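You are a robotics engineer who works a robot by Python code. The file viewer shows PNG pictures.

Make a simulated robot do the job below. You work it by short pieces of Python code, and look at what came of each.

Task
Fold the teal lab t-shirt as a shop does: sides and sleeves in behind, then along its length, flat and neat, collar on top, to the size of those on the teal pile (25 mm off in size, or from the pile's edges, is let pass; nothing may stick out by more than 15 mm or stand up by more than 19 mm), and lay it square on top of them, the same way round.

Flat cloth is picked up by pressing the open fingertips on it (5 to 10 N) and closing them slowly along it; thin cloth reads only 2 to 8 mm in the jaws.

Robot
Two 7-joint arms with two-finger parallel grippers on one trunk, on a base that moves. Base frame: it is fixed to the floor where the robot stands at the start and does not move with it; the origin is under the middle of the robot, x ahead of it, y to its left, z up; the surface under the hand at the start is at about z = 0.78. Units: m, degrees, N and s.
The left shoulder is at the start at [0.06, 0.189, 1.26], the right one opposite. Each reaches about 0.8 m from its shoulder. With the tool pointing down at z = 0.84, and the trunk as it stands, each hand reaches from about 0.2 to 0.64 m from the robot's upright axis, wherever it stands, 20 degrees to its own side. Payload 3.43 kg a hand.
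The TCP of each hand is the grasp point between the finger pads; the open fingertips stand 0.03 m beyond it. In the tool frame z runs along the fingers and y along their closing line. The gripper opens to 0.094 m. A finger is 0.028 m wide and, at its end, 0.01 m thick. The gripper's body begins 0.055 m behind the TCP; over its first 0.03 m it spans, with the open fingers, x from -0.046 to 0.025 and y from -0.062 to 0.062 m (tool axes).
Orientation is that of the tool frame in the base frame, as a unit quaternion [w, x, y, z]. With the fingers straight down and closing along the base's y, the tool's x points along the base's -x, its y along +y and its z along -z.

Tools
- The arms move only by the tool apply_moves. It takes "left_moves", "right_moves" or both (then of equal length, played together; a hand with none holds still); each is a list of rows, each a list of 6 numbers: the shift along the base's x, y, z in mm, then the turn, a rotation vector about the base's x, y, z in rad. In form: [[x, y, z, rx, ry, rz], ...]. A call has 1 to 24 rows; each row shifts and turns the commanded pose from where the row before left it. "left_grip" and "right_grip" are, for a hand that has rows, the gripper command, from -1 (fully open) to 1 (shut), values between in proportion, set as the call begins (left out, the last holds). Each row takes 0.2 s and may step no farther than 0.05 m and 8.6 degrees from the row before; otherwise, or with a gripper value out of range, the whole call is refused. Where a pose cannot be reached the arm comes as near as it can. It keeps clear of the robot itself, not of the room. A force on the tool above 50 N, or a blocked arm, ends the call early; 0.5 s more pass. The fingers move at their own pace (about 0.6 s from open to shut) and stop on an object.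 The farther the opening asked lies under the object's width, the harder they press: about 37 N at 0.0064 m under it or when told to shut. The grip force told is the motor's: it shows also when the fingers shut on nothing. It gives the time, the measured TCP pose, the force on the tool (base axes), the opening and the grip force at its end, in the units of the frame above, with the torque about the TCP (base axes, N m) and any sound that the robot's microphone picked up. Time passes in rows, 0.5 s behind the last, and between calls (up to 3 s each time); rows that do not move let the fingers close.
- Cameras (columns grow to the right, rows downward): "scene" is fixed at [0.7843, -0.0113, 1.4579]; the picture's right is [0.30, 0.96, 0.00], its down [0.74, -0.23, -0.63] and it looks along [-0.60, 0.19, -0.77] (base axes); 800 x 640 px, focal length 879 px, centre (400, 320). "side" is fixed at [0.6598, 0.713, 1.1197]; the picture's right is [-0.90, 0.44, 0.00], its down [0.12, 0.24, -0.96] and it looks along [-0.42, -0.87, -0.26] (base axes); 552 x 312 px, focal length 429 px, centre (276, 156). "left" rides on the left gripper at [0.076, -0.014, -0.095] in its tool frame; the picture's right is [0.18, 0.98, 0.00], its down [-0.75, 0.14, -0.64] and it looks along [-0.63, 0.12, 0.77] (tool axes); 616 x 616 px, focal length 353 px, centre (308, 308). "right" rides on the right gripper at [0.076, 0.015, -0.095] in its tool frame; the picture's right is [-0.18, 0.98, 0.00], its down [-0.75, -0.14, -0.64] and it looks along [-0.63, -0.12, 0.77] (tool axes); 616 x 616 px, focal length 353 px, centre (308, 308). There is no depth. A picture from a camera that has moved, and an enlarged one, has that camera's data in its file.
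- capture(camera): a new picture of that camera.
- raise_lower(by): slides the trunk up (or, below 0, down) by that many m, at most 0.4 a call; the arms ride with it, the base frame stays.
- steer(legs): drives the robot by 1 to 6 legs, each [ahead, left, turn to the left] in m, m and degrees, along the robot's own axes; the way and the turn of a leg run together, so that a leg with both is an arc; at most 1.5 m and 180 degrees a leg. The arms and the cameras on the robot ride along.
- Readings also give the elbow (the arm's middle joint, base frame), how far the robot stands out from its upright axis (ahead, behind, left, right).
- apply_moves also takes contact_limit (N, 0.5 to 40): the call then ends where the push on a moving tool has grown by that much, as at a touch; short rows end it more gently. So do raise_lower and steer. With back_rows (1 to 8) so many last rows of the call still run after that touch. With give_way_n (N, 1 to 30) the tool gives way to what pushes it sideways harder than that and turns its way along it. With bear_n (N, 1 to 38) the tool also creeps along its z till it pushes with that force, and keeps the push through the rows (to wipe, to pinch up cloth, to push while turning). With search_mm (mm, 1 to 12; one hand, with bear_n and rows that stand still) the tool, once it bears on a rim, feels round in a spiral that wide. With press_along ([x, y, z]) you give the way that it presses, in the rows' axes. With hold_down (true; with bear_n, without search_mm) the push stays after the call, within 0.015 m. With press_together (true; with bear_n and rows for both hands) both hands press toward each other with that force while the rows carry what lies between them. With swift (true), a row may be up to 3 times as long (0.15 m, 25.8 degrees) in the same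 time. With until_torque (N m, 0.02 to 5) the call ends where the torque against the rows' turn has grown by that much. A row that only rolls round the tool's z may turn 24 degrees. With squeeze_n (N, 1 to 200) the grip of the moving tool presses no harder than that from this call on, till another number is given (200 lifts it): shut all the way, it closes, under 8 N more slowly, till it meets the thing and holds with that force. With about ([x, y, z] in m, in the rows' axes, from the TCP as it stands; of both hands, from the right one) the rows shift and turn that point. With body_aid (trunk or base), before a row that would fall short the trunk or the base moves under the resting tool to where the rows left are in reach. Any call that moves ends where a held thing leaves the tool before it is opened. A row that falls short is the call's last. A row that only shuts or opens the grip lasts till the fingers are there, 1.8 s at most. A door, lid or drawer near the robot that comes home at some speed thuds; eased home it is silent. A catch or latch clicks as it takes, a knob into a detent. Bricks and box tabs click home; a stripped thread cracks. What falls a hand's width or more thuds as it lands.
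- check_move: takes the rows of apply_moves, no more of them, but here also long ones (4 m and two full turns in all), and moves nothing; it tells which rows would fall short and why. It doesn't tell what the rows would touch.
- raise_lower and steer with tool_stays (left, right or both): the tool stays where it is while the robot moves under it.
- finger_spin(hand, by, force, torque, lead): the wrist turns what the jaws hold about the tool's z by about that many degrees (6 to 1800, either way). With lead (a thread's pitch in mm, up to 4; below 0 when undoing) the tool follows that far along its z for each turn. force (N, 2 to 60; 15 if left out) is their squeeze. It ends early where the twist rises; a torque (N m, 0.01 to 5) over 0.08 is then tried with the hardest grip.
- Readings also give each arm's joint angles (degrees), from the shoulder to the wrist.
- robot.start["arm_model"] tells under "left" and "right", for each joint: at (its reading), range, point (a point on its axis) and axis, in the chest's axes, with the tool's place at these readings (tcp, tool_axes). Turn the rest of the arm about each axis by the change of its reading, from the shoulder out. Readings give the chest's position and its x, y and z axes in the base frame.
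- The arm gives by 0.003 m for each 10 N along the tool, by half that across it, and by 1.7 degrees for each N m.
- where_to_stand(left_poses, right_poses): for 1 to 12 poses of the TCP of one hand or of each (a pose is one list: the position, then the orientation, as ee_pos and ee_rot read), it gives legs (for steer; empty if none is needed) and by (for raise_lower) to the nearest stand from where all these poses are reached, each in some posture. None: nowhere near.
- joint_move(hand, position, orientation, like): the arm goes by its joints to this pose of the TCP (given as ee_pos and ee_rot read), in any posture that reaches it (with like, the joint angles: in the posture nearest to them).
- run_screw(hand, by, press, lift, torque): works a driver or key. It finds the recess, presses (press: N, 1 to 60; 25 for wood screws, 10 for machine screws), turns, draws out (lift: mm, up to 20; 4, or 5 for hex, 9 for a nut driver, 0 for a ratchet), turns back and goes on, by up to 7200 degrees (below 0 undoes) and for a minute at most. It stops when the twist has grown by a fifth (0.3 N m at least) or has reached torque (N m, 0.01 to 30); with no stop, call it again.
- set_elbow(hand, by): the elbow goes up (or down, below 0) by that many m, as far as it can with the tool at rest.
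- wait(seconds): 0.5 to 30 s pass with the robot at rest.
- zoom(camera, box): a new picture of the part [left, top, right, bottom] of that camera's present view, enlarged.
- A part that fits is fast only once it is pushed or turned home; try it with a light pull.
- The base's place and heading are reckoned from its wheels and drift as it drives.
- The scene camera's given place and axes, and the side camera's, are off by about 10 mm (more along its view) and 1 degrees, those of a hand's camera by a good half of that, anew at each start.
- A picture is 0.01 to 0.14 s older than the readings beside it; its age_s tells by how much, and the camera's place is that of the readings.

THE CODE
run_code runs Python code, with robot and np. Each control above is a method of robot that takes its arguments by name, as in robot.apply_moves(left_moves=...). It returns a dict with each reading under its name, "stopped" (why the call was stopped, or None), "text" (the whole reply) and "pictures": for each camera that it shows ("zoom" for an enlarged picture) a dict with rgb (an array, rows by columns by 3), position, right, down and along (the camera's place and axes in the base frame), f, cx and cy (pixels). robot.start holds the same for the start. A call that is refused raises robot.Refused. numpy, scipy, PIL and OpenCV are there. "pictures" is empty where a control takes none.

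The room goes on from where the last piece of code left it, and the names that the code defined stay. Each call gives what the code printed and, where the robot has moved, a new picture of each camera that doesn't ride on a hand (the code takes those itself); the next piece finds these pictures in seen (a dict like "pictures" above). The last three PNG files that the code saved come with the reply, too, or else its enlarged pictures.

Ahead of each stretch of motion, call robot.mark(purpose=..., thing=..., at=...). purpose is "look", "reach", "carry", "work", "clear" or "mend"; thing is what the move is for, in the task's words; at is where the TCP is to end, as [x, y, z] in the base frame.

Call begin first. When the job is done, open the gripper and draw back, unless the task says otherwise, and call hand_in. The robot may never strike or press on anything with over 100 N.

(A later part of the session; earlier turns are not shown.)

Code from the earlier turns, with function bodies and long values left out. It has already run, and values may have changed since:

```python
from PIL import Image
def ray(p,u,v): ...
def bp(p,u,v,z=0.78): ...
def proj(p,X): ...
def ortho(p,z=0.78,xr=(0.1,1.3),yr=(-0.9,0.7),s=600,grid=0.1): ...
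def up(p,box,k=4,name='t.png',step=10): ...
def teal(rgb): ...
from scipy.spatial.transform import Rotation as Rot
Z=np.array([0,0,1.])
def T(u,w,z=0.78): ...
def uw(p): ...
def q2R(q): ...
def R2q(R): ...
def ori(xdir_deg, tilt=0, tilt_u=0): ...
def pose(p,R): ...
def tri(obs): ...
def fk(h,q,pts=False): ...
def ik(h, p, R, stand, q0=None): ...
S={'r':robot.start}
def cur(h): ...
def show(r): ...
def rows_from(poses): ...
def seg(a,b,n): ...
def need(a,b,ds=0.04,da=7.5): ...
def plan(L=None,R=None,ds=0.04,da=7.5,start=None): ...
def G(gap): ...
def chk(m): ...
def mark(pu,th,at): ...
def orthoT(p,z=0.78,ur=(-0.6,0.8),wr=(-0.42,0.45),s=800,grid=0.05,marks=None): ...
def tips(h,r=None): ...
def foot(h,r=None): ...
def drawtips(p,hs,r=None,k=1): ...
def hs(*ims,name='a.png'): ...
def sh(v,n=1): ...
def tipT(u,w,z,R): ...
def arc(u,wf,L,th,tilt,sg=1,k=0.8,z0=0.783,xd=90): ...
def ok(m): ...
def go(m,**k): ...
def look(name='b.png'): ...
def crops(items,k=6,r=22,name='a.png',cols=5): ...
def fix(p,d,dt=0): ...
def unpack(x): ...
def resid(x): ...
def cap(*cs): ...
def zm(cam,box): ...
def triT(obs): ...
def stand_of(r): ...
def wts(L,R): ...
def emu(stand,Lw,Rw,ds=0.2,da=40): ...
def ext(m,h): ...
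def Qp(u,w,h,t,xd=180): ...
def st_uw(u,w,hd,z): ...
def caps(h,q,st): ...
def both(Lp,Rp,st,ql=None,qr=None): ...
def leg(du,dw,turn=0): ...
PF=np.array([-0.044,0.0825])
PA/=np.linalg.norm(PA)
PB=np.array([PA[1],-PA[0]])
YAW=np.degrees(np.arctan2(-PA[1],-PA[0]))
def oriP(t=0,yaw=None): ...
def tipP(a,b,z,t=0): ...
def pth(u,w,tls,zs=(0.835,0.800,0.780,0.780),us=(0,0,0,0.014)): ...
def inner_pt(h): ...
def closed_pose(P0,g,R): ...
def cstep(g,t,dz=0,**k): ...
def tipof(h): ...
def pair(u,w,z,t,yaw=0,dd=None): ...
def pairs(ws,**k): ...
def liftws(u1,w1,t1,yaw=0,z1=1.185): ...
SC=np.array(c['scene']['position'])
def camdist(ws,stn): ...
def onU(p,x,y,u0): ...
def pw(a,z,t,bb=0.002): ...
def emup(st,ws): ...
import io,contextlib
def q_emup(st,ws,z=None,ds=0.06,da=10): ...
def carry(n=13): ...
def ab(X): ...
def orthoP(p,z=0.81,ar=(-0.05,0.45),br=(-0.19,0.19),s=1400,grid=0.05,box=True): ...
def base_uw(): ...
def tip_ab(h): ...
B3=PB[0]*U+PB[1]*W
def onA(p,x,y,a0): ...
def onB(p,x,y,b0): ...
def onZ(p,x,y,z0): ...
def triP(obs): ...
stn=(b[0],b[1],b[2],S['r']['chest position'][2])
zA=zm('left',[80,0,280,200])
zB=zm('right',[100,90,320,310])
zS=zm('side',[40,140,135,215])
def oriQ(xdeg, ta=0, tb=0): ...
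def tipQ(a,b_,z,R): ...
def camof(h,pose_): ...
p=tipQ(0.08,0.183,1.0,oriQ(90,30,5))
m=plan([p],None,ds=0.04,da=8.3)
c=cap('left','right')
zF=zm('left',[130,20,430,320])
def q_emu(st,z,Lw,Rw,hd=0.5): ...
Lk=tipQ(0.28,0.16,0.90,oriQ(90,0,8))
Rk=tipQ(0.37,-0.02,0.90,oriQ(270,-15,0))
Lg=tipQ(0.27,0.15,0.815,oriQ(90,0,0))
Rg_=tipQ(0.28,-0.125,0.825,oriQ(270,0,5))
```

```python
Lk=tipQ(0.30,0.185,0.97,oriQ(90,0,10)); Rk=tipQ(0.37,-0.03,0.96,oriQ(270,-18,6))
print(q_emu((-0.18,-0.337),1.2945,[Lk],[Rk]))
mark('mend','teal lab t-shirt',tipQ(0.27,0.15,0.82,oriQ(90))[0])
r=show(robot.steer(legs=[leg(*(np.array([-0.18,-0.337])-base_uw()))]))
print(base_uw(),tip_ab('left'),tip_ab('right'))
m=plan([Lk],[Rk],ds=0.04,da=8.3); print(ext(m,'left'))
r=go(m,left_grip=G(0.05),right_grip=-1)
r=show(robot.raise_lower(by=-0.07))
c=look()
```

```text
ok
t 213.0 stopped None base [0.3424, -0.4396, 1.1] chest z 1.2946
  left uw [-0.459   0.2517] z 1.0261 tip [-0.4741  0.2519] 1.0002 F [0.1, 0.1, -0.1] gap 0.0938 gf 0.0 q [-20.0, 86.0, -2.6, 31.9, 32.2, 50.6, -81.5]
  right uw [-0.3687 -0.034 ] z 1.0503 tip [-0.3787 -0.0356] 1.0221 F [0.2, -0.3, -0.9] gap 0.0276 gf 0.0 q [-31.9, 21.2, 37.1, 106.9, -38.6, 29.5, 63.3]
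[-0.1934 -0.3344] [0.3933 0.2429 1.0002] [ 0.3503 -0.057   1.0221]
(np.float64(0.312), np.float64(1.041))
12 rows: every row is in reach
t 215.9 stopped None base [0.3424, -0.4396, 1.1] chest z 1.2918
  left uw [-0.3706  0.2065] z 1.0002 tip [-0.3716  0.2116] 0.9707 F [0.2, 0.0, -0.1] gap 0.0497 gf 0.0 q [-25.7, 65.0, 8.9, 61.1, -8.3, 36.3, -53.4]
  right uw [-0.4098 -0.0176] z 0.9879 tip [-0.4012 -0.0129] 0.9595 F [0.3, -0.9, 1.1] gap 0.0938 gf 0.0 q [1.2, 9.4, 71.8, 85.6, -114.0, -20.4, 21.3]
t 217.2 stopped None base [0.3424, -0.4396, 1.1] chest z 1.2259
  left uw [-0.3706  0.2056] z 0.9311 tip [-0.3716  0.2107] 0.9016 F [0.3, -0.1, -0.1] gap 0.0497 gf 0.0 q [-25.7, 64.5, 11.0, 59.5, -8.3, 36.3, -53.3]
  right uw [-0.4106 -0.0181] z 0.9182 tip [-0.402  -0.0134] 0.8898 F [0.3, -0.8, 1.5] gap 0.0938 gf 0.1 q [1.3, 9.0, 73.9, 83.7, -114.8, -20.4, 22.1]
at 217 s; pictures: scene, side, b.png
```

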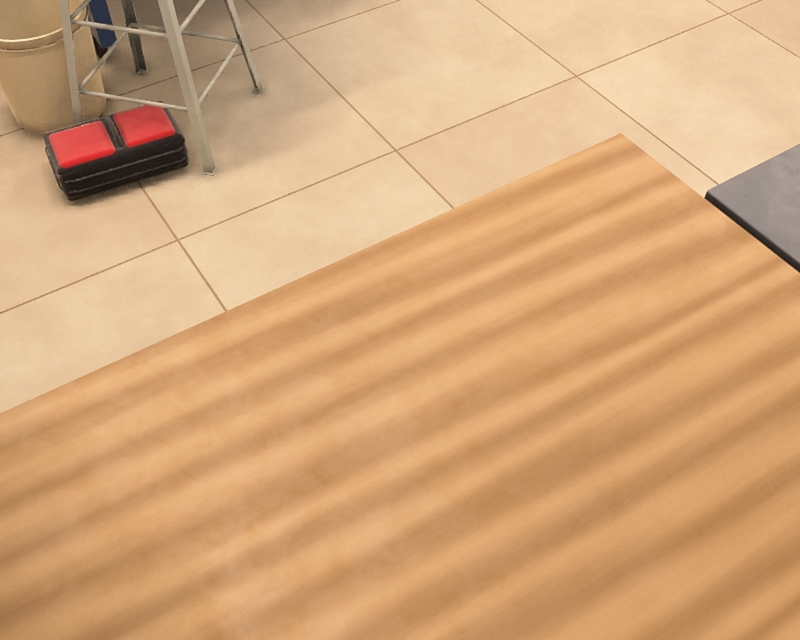

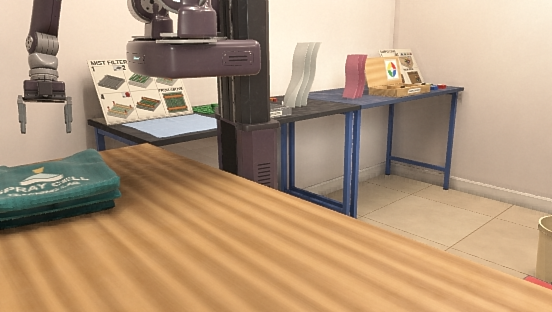

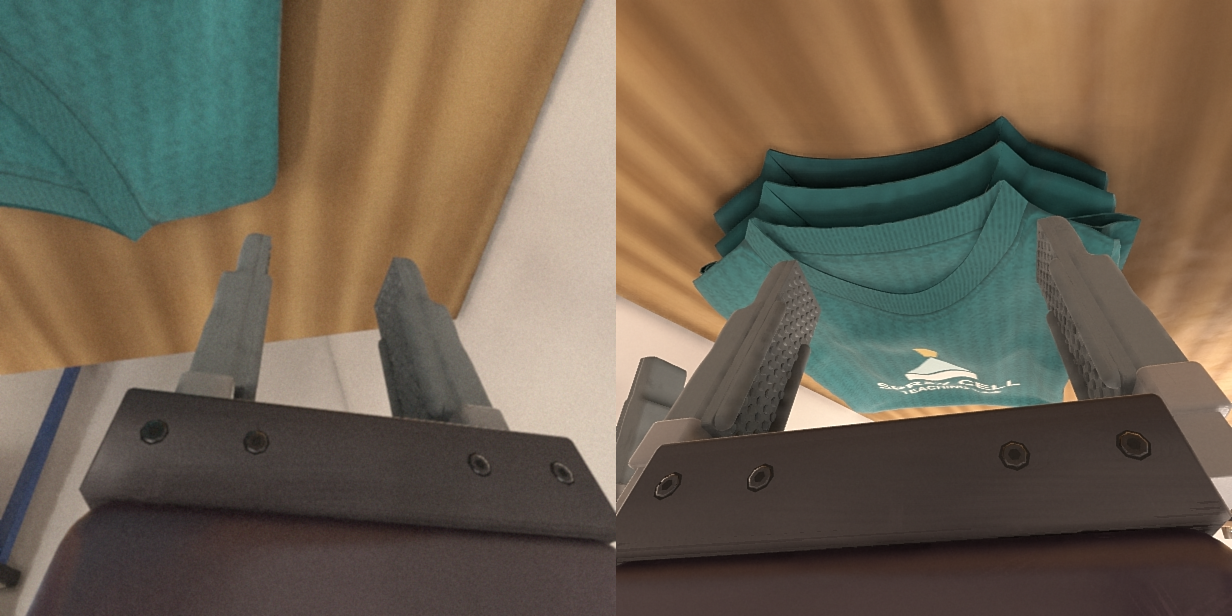

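```python
E1=dict(c)
zG=zm('right',[65,170,205,310]); zH=zm('right',[400,150,540,290])
hs(Image.fromarray(zG['rgb']),Image.fromarray(zH['rgb']),name='b.png')
zI=zm('right',[60,20,540,500]); 
hs(Image.fromarray(zI['rgb']),orthoP(c['left'],z=0.83,ar=(0.18,0.38),br=(0.0,0.2),s=3000,grid=0.02),name='a.png')
print(ab(np.array(c['right']['position'])),c['right']['position'][2],ab(np.array(c['left']['position'])),c['left']['position'][2])
```

```text
[ 0.4827 -0.0586] 0.9785517339238939 [0.2134 0.1373] 1.0226738004521068
at 217 s; pictures: b.png, a.png
```

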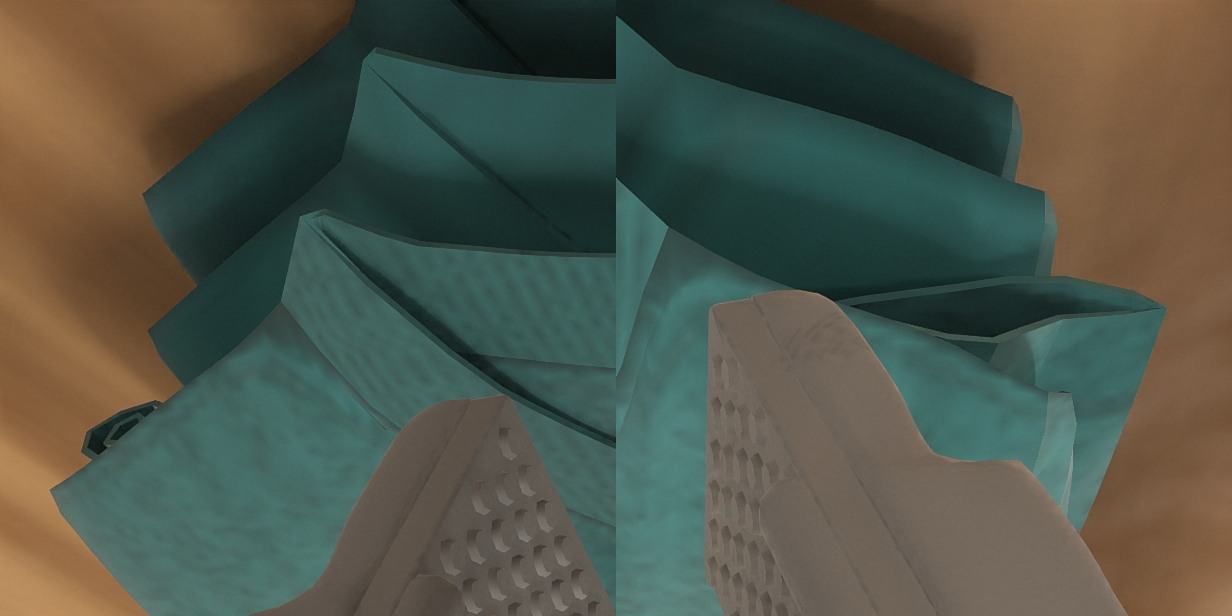

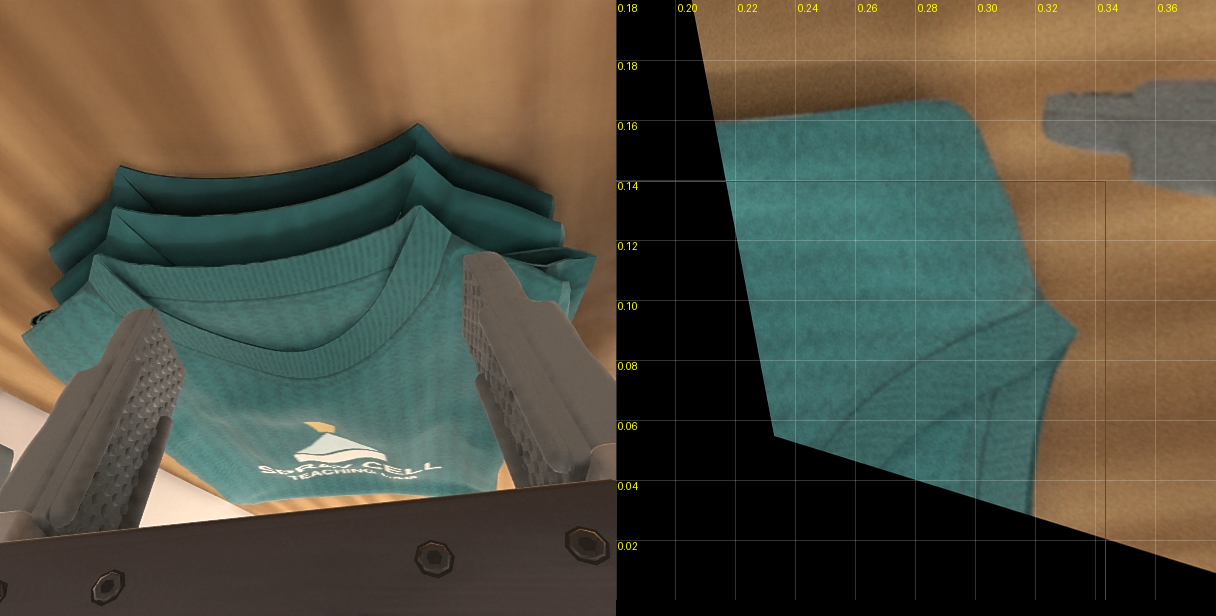

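```python
print('far tip',triP([(zG,318,213),(c['left'],135,240)]),'seam',triP([(zG,283,303),(c['left'],160,222)]))
print('far shoulder',triP([(zG,51,490),(c['left'],274,190)]))
print('near shoulder',triP([(zH,455,395),(zB,42,138)]),triP([(zH,455,395),(zS,600/2,78/2)]))
print('hem near corner',triP([(zH,549,308),(zB,50,84)]))
for z0 in (0.795,0.80,0.805): print('pile top shirt',z0,onZ(zG,149,331,z0),onZ(zH,435,200,z0),'tips',onZ(zG,375,48,z0),onZ(c['right'],385,141,z0))
for z0 in (0.781,0.786): print('pile low shirt',z0,onZ(zG,144,194,z0),onZ(zH,402,105,z0),'tips',onZ(c['right'],154,149,z0),onZ(c['right'],386,116,z0))
for z0 in (0.815,0.82,0.825): print('hem',z0,onZ(zG,84,445,z0),onZ(zH,549,308,z0),'tips',onZ(zG,318,213,z0),onZ(c['right'],387,181,z0))
for z0 in (0.825,0.83,0.835,0.84): print('shoulders',z0,onZ(zG,51,490,z0),onZ(zH,457,395,z0))
```

```text
far tip (array([0.343 , 0.0878, 0.8158]), [0.002, 0.002]) seam (array([0.328 , 0.1036, 0.8176]), [0.0019, 0.0019])
far shoulder (array([0.2975, 0.1688, 0.825 ]), [0.0024, 0.0024])
near shoulder (array([ 0.3139, -0.1317,  0.8378]), [0.0008, 0.0008]) (array([ 0.3097, -0.1392,  0.8383]), [0.0075, 0.0075])
hem near corner (array([ 0.3128, -0.1463,  0.8239]), [0.0007, 0.0007])
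pile top shirt 0.795 [0.3042 0.1586 0.795 ] [ 0.3064 -0.1396  0.795 ] tips [0.3548 0.0796 0.795 ] [ 0.3572 -0.0689  0.795 ]
pile top shirt 0.8 [0.3092 0.1526 0.8   ] [ 0.3112 -0.1374  0.8   ] tips [0.3583 0.0758 0.8   ] [ 0.3607 -0.0687  0.8   ]
pile top shirt 0.805 [0.314  0.1468 0.805 ] [ 0.316  -0.1352  0.805 ] tips [0.3619 0.0721 0.805 ] [ 0.3641 -0.0684  0.805 ]
pile low shirt 0.781 [0.3234 0.1498 0.781 ] [ 0.3124 -0.1367  0.781 ] tips [0.3671 0.0733 0.781 ] [ 0.363  -0.0706  0.781 ]
pile low shirt 0.786 [0.3275 0.1446 0.786 ] [ 0.3168 -0.1348  0.786 ] tips [0.3701 0.0699 0.786 ] [ 0.3661 -0.0703  0.786 ]
hem 0.815 [0.2977 0.1696 0.815 ] [ 0.303  -0.1506  0.815 ] tips [0.3432 0.0904 0.815 ] [ 0.3463 -0.0685  0.815 ]
hem 0.82 [0.3033 0.1626 0.82  ] [ 0.3084 -0.1478  0.82  ] tips [0.3475 0.0859 0.82  ] [ 0.3504 -0.0682  0.82  ]
hem 0.825 [0.3089 0.1556 0.825 ] [ 0.314 -0.145  0.825] tips [0.3517 0.0812 0.825 ] [ 0.3546 -0.0679  0.825 ]
shoulders 0.825 [0.298  0.1719 0.825 ] [ 0.2982 -0.1378  0.825 ]
shoulders 0.83 [0.304  0.1643 0.83  ] [ 0.3042 -0.1352  0.83  ]
shoulders 0.835 [0.3099 0.1568 0.835 ] [ 0.3103 -0.1326  0.835 ]
shoulders 0.84 [0.316  0.1493 0.84  ] [ 0.3162 -0.1301  0.84  ]
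at 217 s; pictures: none, as the robot has not moved
```

```python
RL=oriQ(90,0,-7)
print(ok(plan([tipQ(0.274,0.138,0.85,RL),tipQ(0.274,0.138,0.812,RL),tipQ(0.274,0.112,0.812,RL)],None,ds=0.03)))
m=plan([tipQ(0.274,0.138,0.852,RL)],None,ds=0.03,da=6); print(ext(m,'left'))
mark('mend','teal lab t-shirt',tipQ(0.274,0.115,0.818,RL)[0])
r=go(m,left_grip=G(0.075))
c=look()
def footP(h):
    return [[ab(x) for x in f] for f in tips(h,None)]
print(np.round(footP('left'),3).tolist())
hs(orthoP(c['left'],z=0.828,ar=(0.18,0.38),br=(0.0,0.2),s=3000,grid=0.02),name='a.png')
```

```text
6 rows: every row is in reach
True
(np.float64(0.258), np.float64(0.929))
3 rows: every row is in reach
t 218.2 stopped None base [0.3424, -0.4396, 1.1] chest z 1.226
  left uw [-0.3387  0.1734] z 0.8813 tip [-0.338   0.1699] 0.8515 F [-0.1, 0.0, -0.1] gap 0.0745 gf 0.1 q [-22.2, 74.6, 8.0, 52.6, 3.8, 50.9, -66.1]
  right uw [-0.4105 -0.0174] z 0.9181 tip [-0.4019 -0.0127] 0.8897 F [-0.2, -1.1, 1.0] gap 0.0938 gf 0.1 q [1.3, 9.0, 73.9, 83.6, -114.7, -20.4, 22.0]
[[[0.288, 0.101], [0.26, 0.101], [0.26, 0.091], [0.288, 0.091]], [[0.288, 0.175], [0.26, 0.175], [0.26, 0.185], [0.288, 0.185]]]
at 218 s; pictures: scene, side, b.png, a.png
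```

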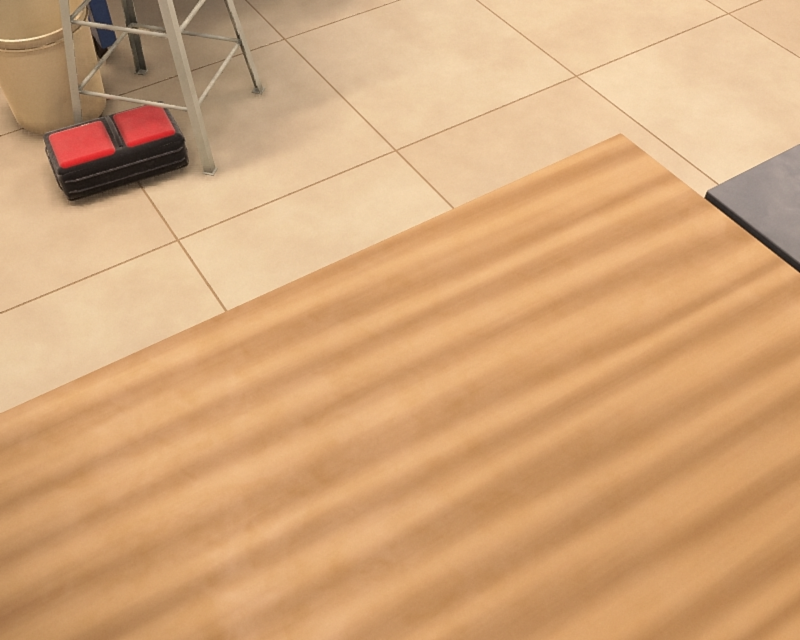

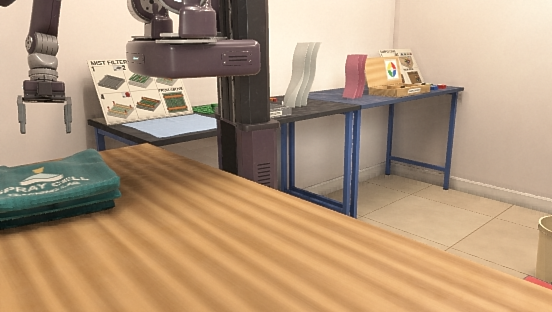

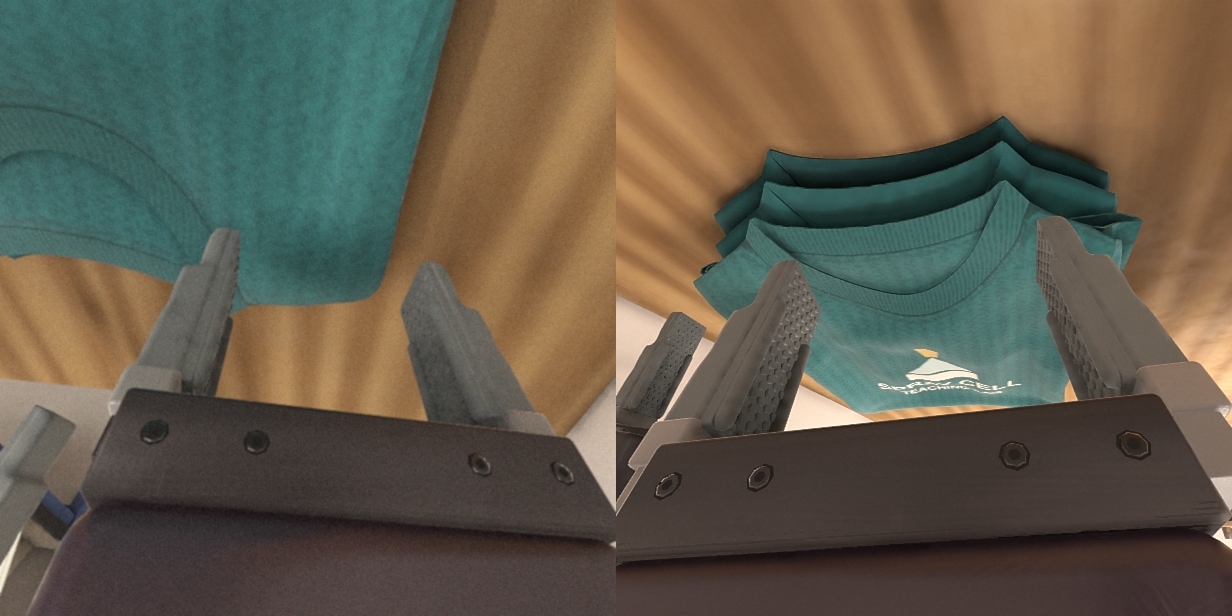

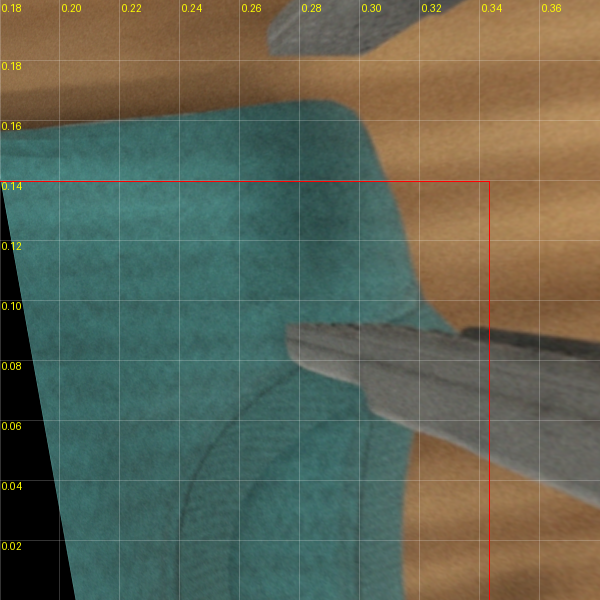

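```python
m=plan([tipQ(0.273,0.136,0.832,RL),tipQ(0.273,0.136,0.811,RL)],None,ds=0.007)
r=go(m,contact_limit=2)
print(tip_ab('left'))
c=cap('left','right')
zG=zm('right',[30,170,200,340]); zl=zm('left',[170,120,470,420])
hs(Image.fromarray(zl['rgb']),Image.fromarray(zG['rgb']),name='b.png')
```

```text
6 rows: every row is in reach
t 220.4 stopped stopped in row 6 (left hand): the force on the tool changed by as much as was asked; the commanded pose now lies on the row's line, as far along as the tool got base [0.3424, -0.4396, 1.1] chest z 1.226
  left uw [-0.3374  0.1722] z 0.8494 tip [-0.3368  0.1687] 0.8196 F [0.1, 0.3, 1.7] gap 0.0745 gf 0.1 q [-22.1, 80.0, 7.6, 48.6, 3.9, 50.0, -66.2]
  right uw [-0.4105 -0.0176] z 0.918 tip [-0.4019 -0.0129] 0.8896 F [0.0, -0.9, 1.3] gap 0.0938 gf 0.1 q [1.3, 9.1, 73.9, 83.6, -114.7, -20.4, 22.0]
[0.2729 0.1367 0.8196]
at 220 s; pictures: scene, side, b.png
```

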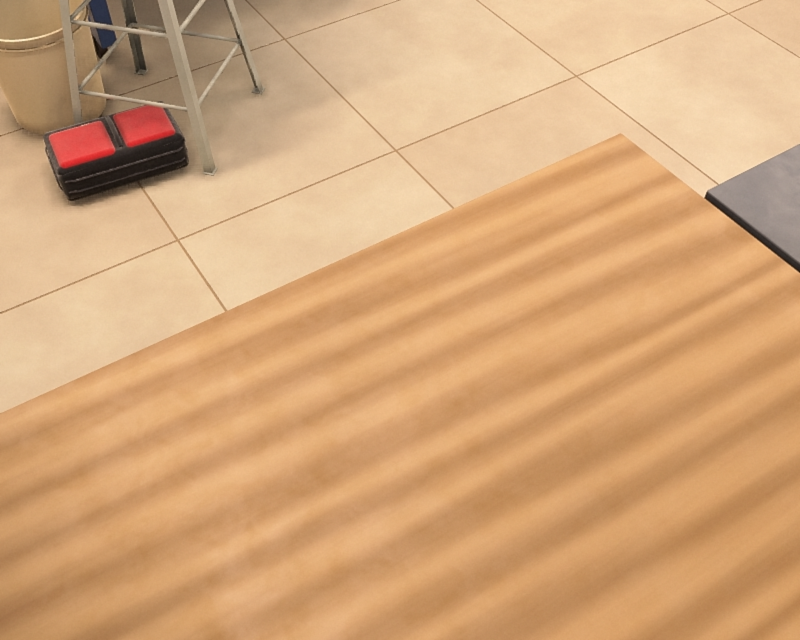

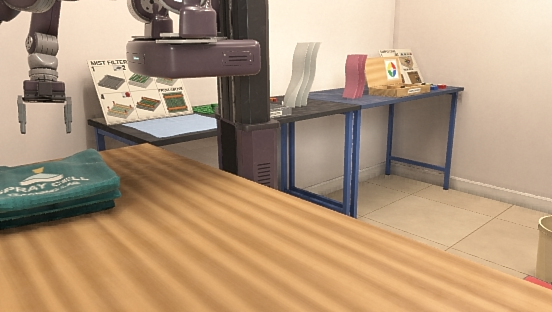

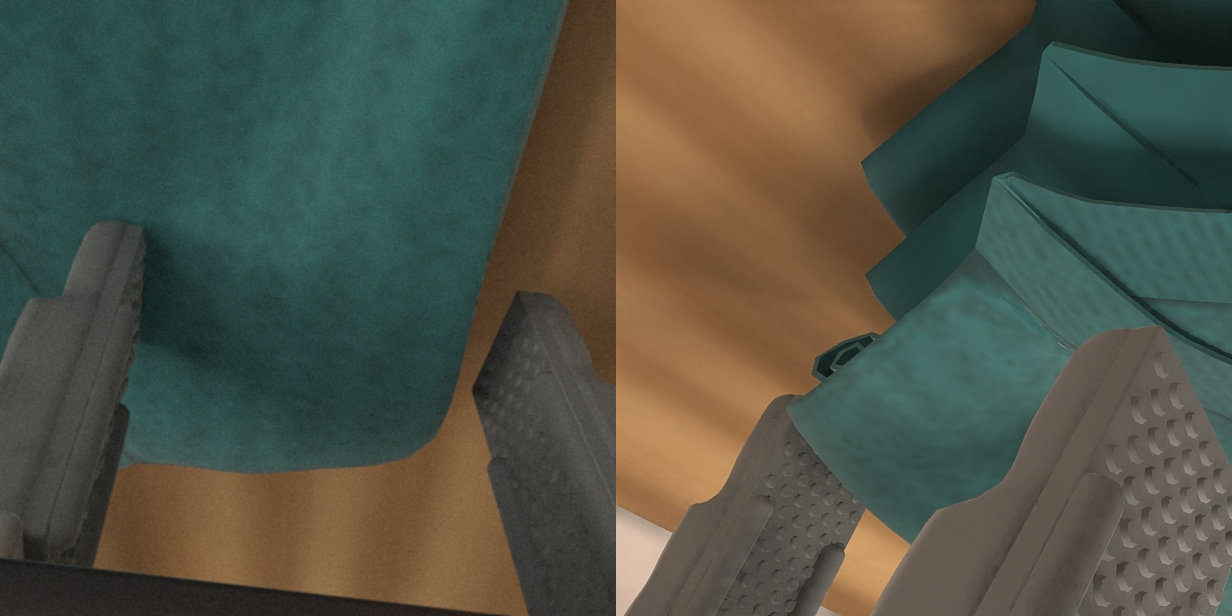

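```python
T_=tips('left',None); print([[np.round(np.r_[ab(x),x[2]],3).tolist() for x in f] for f in T_])
for f in T_:
    print(np.round(proj(zG,np.array(f))[0],0).tolist())
for z0 in (0.81,0.815,0.82,0.825): print(z0,'tip corner',onZ(zG,181,393,z0),'hem',onZ(zG,197,365,z0),'shoulder',onZ(zG,172,407,z0))
def inner_L():
    p,R=cur('left'); M=R.as_matrix(); y=M[:,1]*np.sign(M[:,1]@B3); g=S['r']['left_finger_gap']
    return p+0.03*M[:,2]-y*g/2
def poseL(P0,g,R):
    M=R.as_matrix(); y=M[:,1]*np.sign(M[:,1]@B3); return (P0+y*g/2-0.03*M[:,2],R)
P0=inner_L(); print(ab(P0),P0[2])
for tb in (-9,-10.5,-12):
    R_=oriQ(90,0,tb); print(tb,end=' '); ok(plan([poseL(P0,0.068,R_),poseL(P0-0.02*B3,0.068,R_)],None,ds=0.01))
```

```text
[[[0.287, 0.1, 0.824], [0.259, 0.1, 0.824], [0.259, 0.09, 0.825], [0.287, 0.09, 0.825]], [[0.287, 0.174, 0.815], [0.259, 0.174, 0.815], [0.259, 0.184, 0.814], [0.287, 0.184, 0.814]]]
[[498.0, 403.0], [562.0, 473.0], [600.0, 474.0], [539.0, 404.0]]
[[215.0, 398.0], [296.0, 464.0], [263.0, 463.0], [180.0, 397.0]]
0.81 tip corner [0.2838 0.1877 0.81  ] hem [0.293  0.1755 0.81  ] shoulder [0.279  0.1944 0.81  ]
0.815 tip corner [0.2897 0.1803 0.815 ] hem [0.2986 0.1686 0.815 ] shoulder [0.285  0.1868 0.815 ]
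0.82 tip corner [0.2956 0.1731 0.82  ] hem [0.3042 0.1616 0.82  ] shoulder [0.2911 0.1794 0.82  ]
0.825 tip corner [0.3015 0.1658 0.825 ] hem [0.3098 0.1547 0.825 ] shoulder [0.2972 0.1718 0.825 ]
[0.2729 0.0997] 0.8240891299717295
-9 3 rows: every row is in reach
-10.5 3 rows: every row is in reach
-12 3 rows: every row is in reach
at 220 s; pictures: scene, side
```

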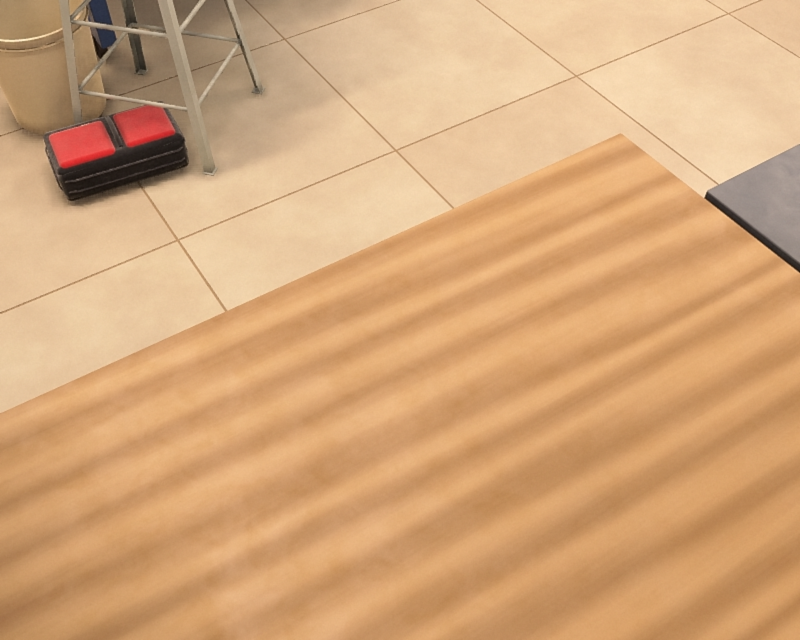

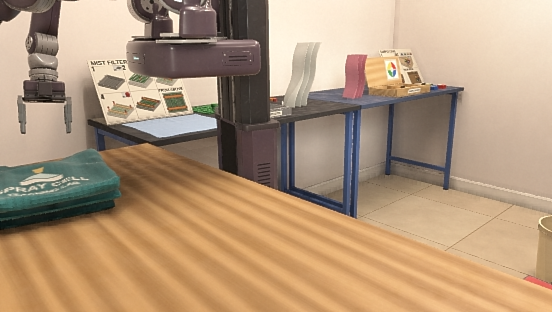

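```python
R_=oriQ(90,0,-12)
r=go(plan([poseL(P0,0.065,R_)],None,ds=0.01,da=3),left_grip=G(0.065))
r=go(plan([poseL(P0-0.010*B3+0.0003*Z,0.065,R_)],None,ds=0.004))
print(ab(inner_L()),inner_L()[2])
c=cap('left','right')
zG=zm('right',[30,170,200,340]); 
hs(Image.fromarray(c['left']['rgb']),Image.fromarray(zG['rgb']),name='b.png')
zI=zm('right',[60,110,540,440]); Image.fromarray(zI['rgb']).resize((924,924),Image.BICUBIC).save('a.png')
```

```text
2 rows: every row is in reach
t 221.1 stopped None base [0.3424, -0.4396, 1.1] chest z 1.2241
  left uw [-0.3373  0.1705] z 0.8482 tip [-0.3363  0.1653] 0.8187 F [0.3, 0.3, 1.6] gap 0.0648 gf 0.1 q [-21.6, 85.2, 0.8, 48.0, 5.4, 55.2, -67.5]
  right uw [-0.4105 -0.0178] z 0.9182 tip [-0.4019 -0.0131] 0.8898 F [-0.3, -1.1, 1.3] gap 0.0938 gf 0.1 q [1.3, 8.8, 73.6, 84.1, -114.9, -20.5, 22.3]
3 rows: every row is in reach
t 222.2 stopped None base [0.3424, -0.4396, 1.1] chest z 1.2241
  left uw [-0.3348  0.16  ] z 0.8464 tip [-0.3339  0.1538] 0.8171 F [1.2, -0.1, 1.7] gap 0.0648 gf 0.0 q [-21.7, 84.0, 1.9, 49.9, 6.7, 55.0, -68.5]
  right uw [-0.4105 -0.0176] z 0.918 tip [-0.4019 -0.0129] 0.8896 F [0.0, -0.9, 1.5] gap 0.0938 gf 0.1 q [1.3, 8.9, 73.6, 84.1, -114.9, -20.5, 22.3]
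[0.2726 0.0899] 0.823766614073083
at 222 s; pictures: scene, side, b.png, a.png
```

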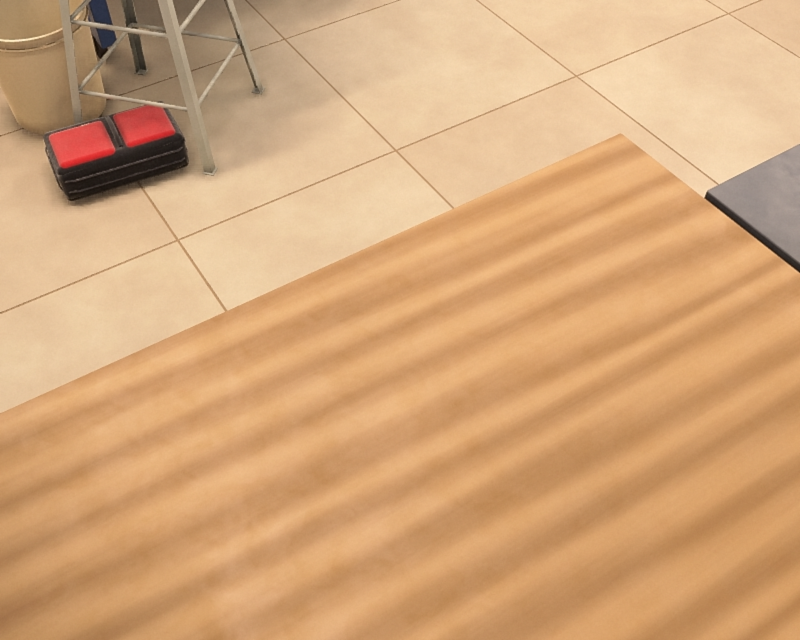

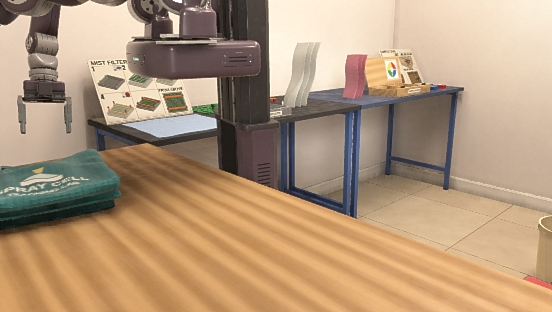

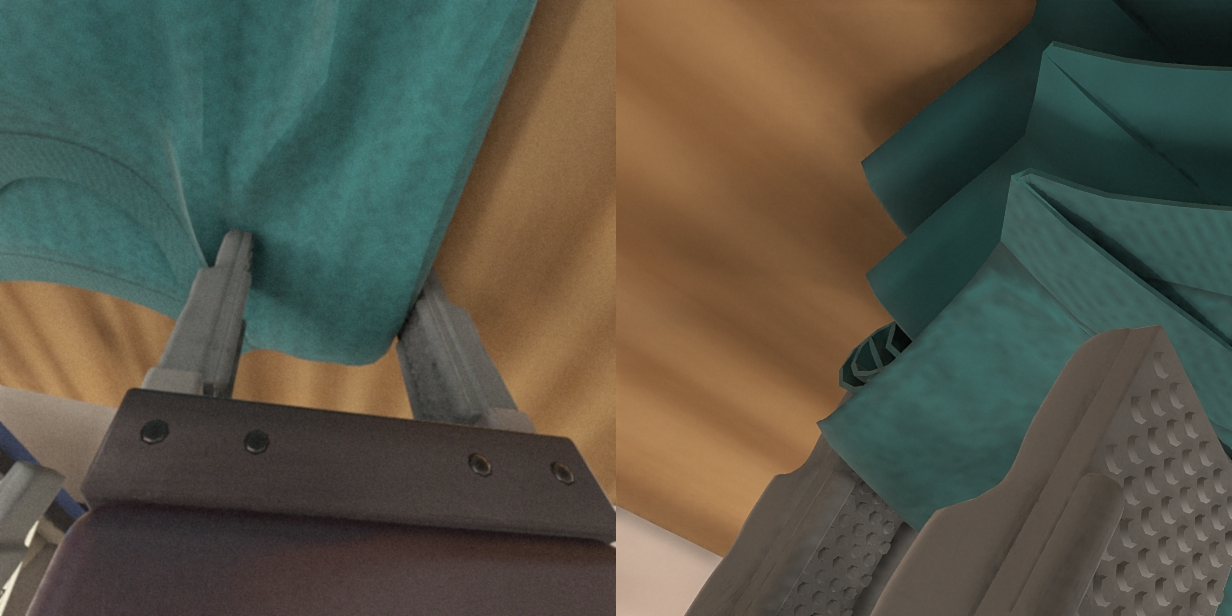

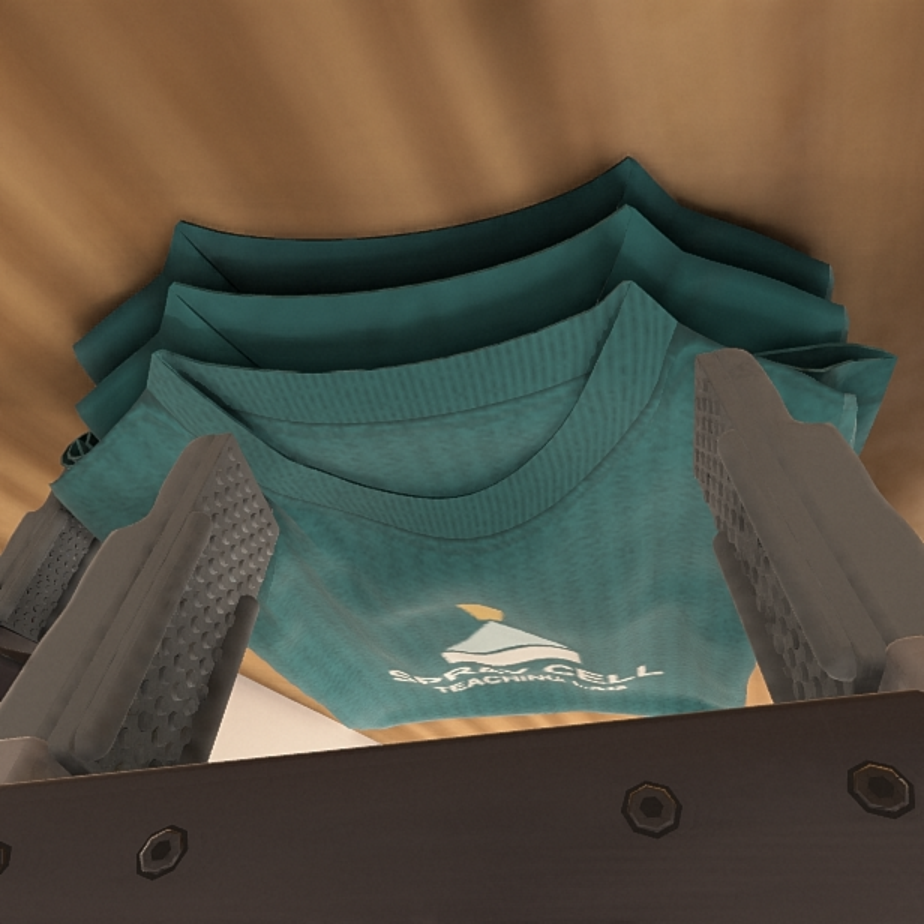

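```python
r=go(plan([poseL(P0-0.0205*B3+0.0005*Z,0.065,R_)],None,ds=0.004))
print(ab(inner_L()),inner_L()[2])
c=cap('left','right')
zG=zm('right',[30,170,200,340]); 
hs(Image.fromarray(c['left']['rgb']),Image.fromarray(zG['rgb']),name='b.png')
zI=zm('right',[60,110,540,440]); Image.fromarray(zI['rgb']).resize((924,924),Image.BICUBIC).save('a.png')
zS=zm('side',[0,130,140,240]); Image.fromarray(zS['rgb']).resize((1104,624),Image.BICUBIC).save('c.png')
```

```text
3 rows: every row is in reach
t 223.2 stopped None base [0.3424, -0.4396, 1.1] chest z 1.2241
  left uw [-0.3331  0.1496] z 0.8473 tip [-0.3323  0.1436] 0.8179 F [2.4, -0.9, 1.4] gap 0.0648 gf 0.7 q [-22.2, 80.8, 3.9, 54.1, 7.1, 51.7, -68.5]
  right uw [-0.4106 -0.0177] z 0.918 tip [-0.402 -0.013] 0.8896 F [-0.1, -1.2, 1.3] gap 0.0938 gf 0.0 q [1.3, 8.9, 73.6, 84.1, -114.9, -20.5, 22.3]
[0.2728 0.0795] 0.8245657912055161
at 223 s; pictures: scene, side, b.png, a.png, c.png
```

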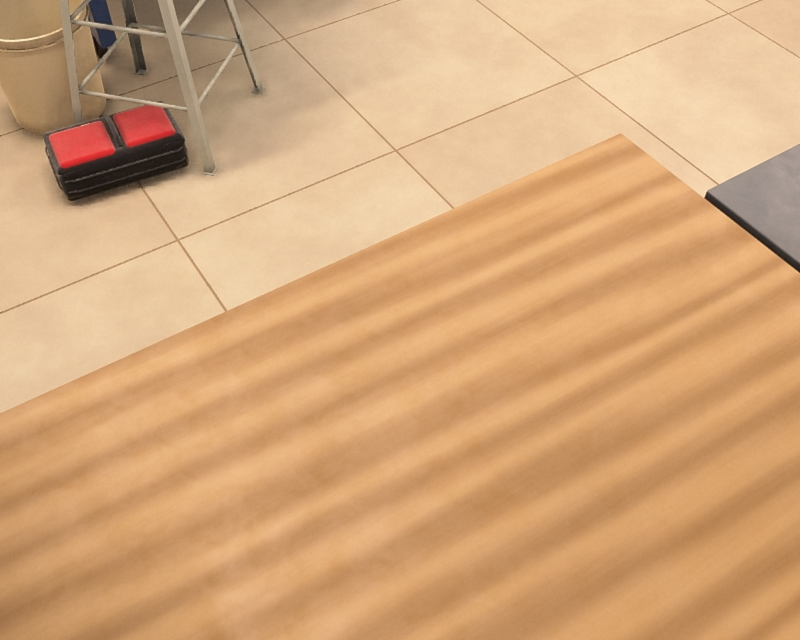

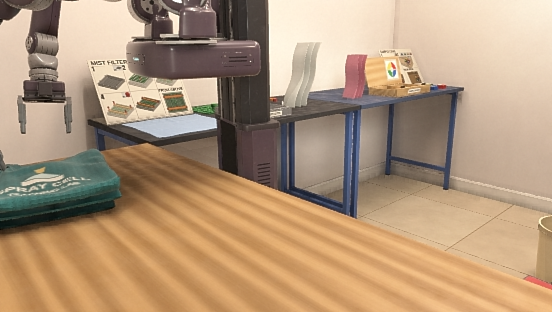

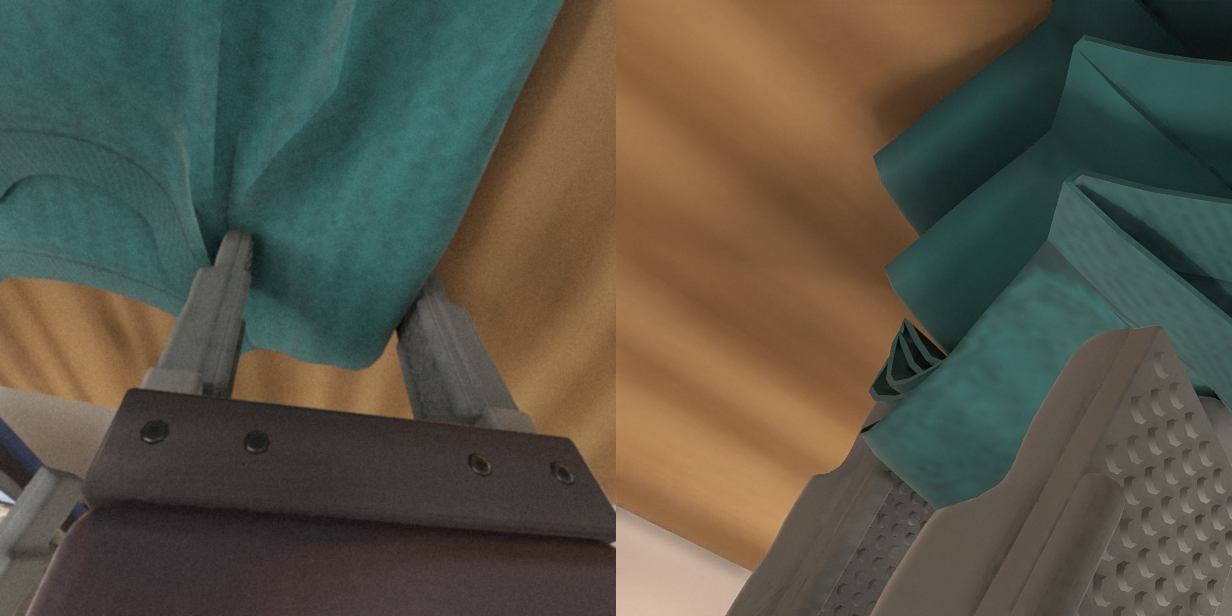

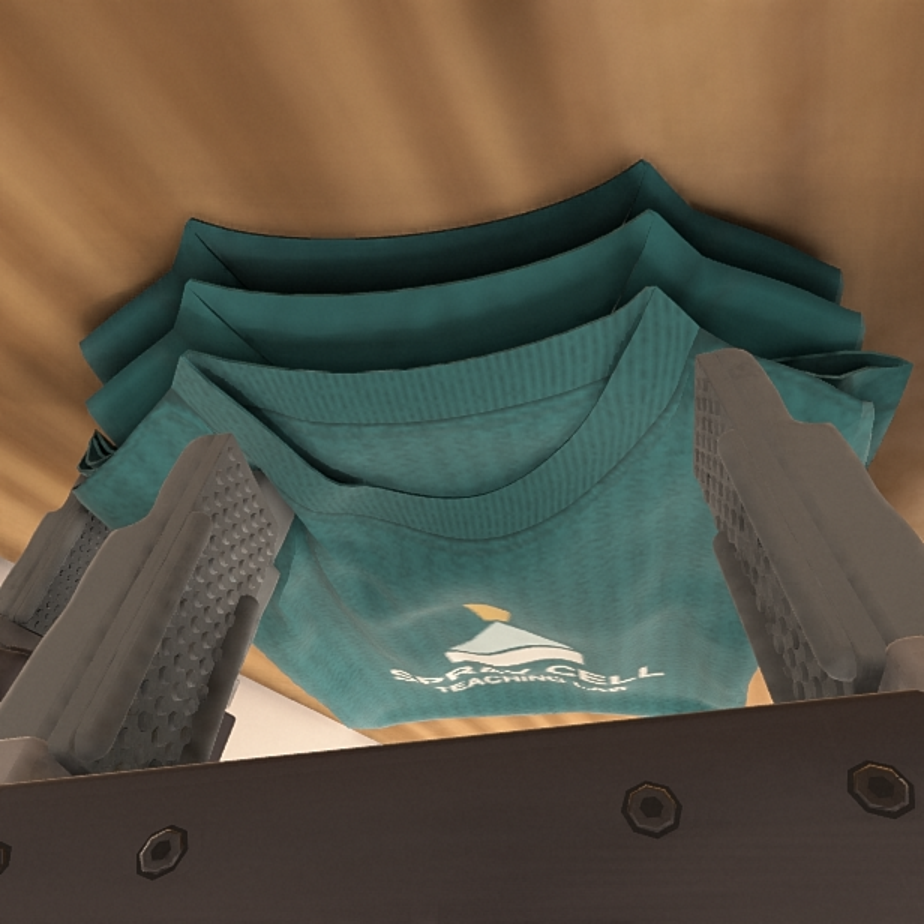

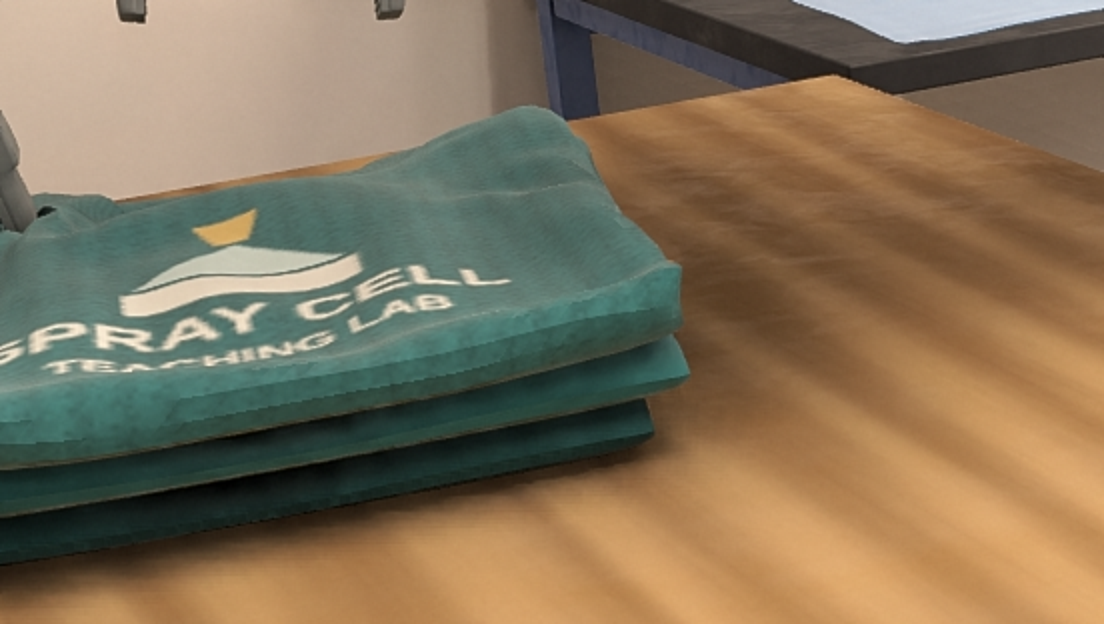

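```python
t0=tip_ab('left')
Lw=[tipQ(t0[0],t0[1]+0.002,0.828,R_),tipQ(t0[0],t0[1]+0.010,0.85,oriQ(90,0,-8)),tipQ(0.25,0.16,0.93,oriQ(90,0,3))]
mark('clear','teal lab t-shirt',Lw[-1][0])
r=go(plan(Lw,None,ds=0.022),left_grip=G(0.08))
c=cap('left','right'); E2=dict(c)
zG=zm('right',[65,170,205,310]); zH=zm('right',[410,150,550,290])
hs(Image.fromarray(zG['rgb']),Image.fromarray(zH['rgb']),name='b.png')
zI=zm('right',[60,110,540,440])
hs(Image.fromarray(zI['rgb']),Image.fromarray(c['left']['rgb']),orthoP(c['left'],z=0.83,ar=(0.14,0.38),br=(-0.02,0.2),s=2800,grid=0.02),name='a.png')
zS=zm('side',[0,130,140,240]); Image.fromarray(zS['rgb']).resize((1104,624),Image.BICUBIC).save('c.png')
```

```text
8 rows: every row is in reach
t 225.3 stopped None base [0.3424, -0.4396, 1.1] chest z 1.2241
  left uw [-0.3176  0.1934] z 0.9596 tip [-0.3178  0.195 ] 0.9296 F [0.2, 0.2, -0.2] gap 0.0798 gf 0.0 q [-20.7, 58.1, 7.9, 71.6, -2.2, 39.6, -63.2]
  right uw [-0.4104 -0.0178] z 0.9181 tip [-0.4018 -0.0131] 0.8897 F [-0.1, -1.0, 1.2] gap 0.0938 gf 0.1 q [1.3, 8.9, 73.5, 84.0, -115.0, -20.5, 22.3]
at 225 s; pictures: scene, side, b.png, a.png, c.png
```

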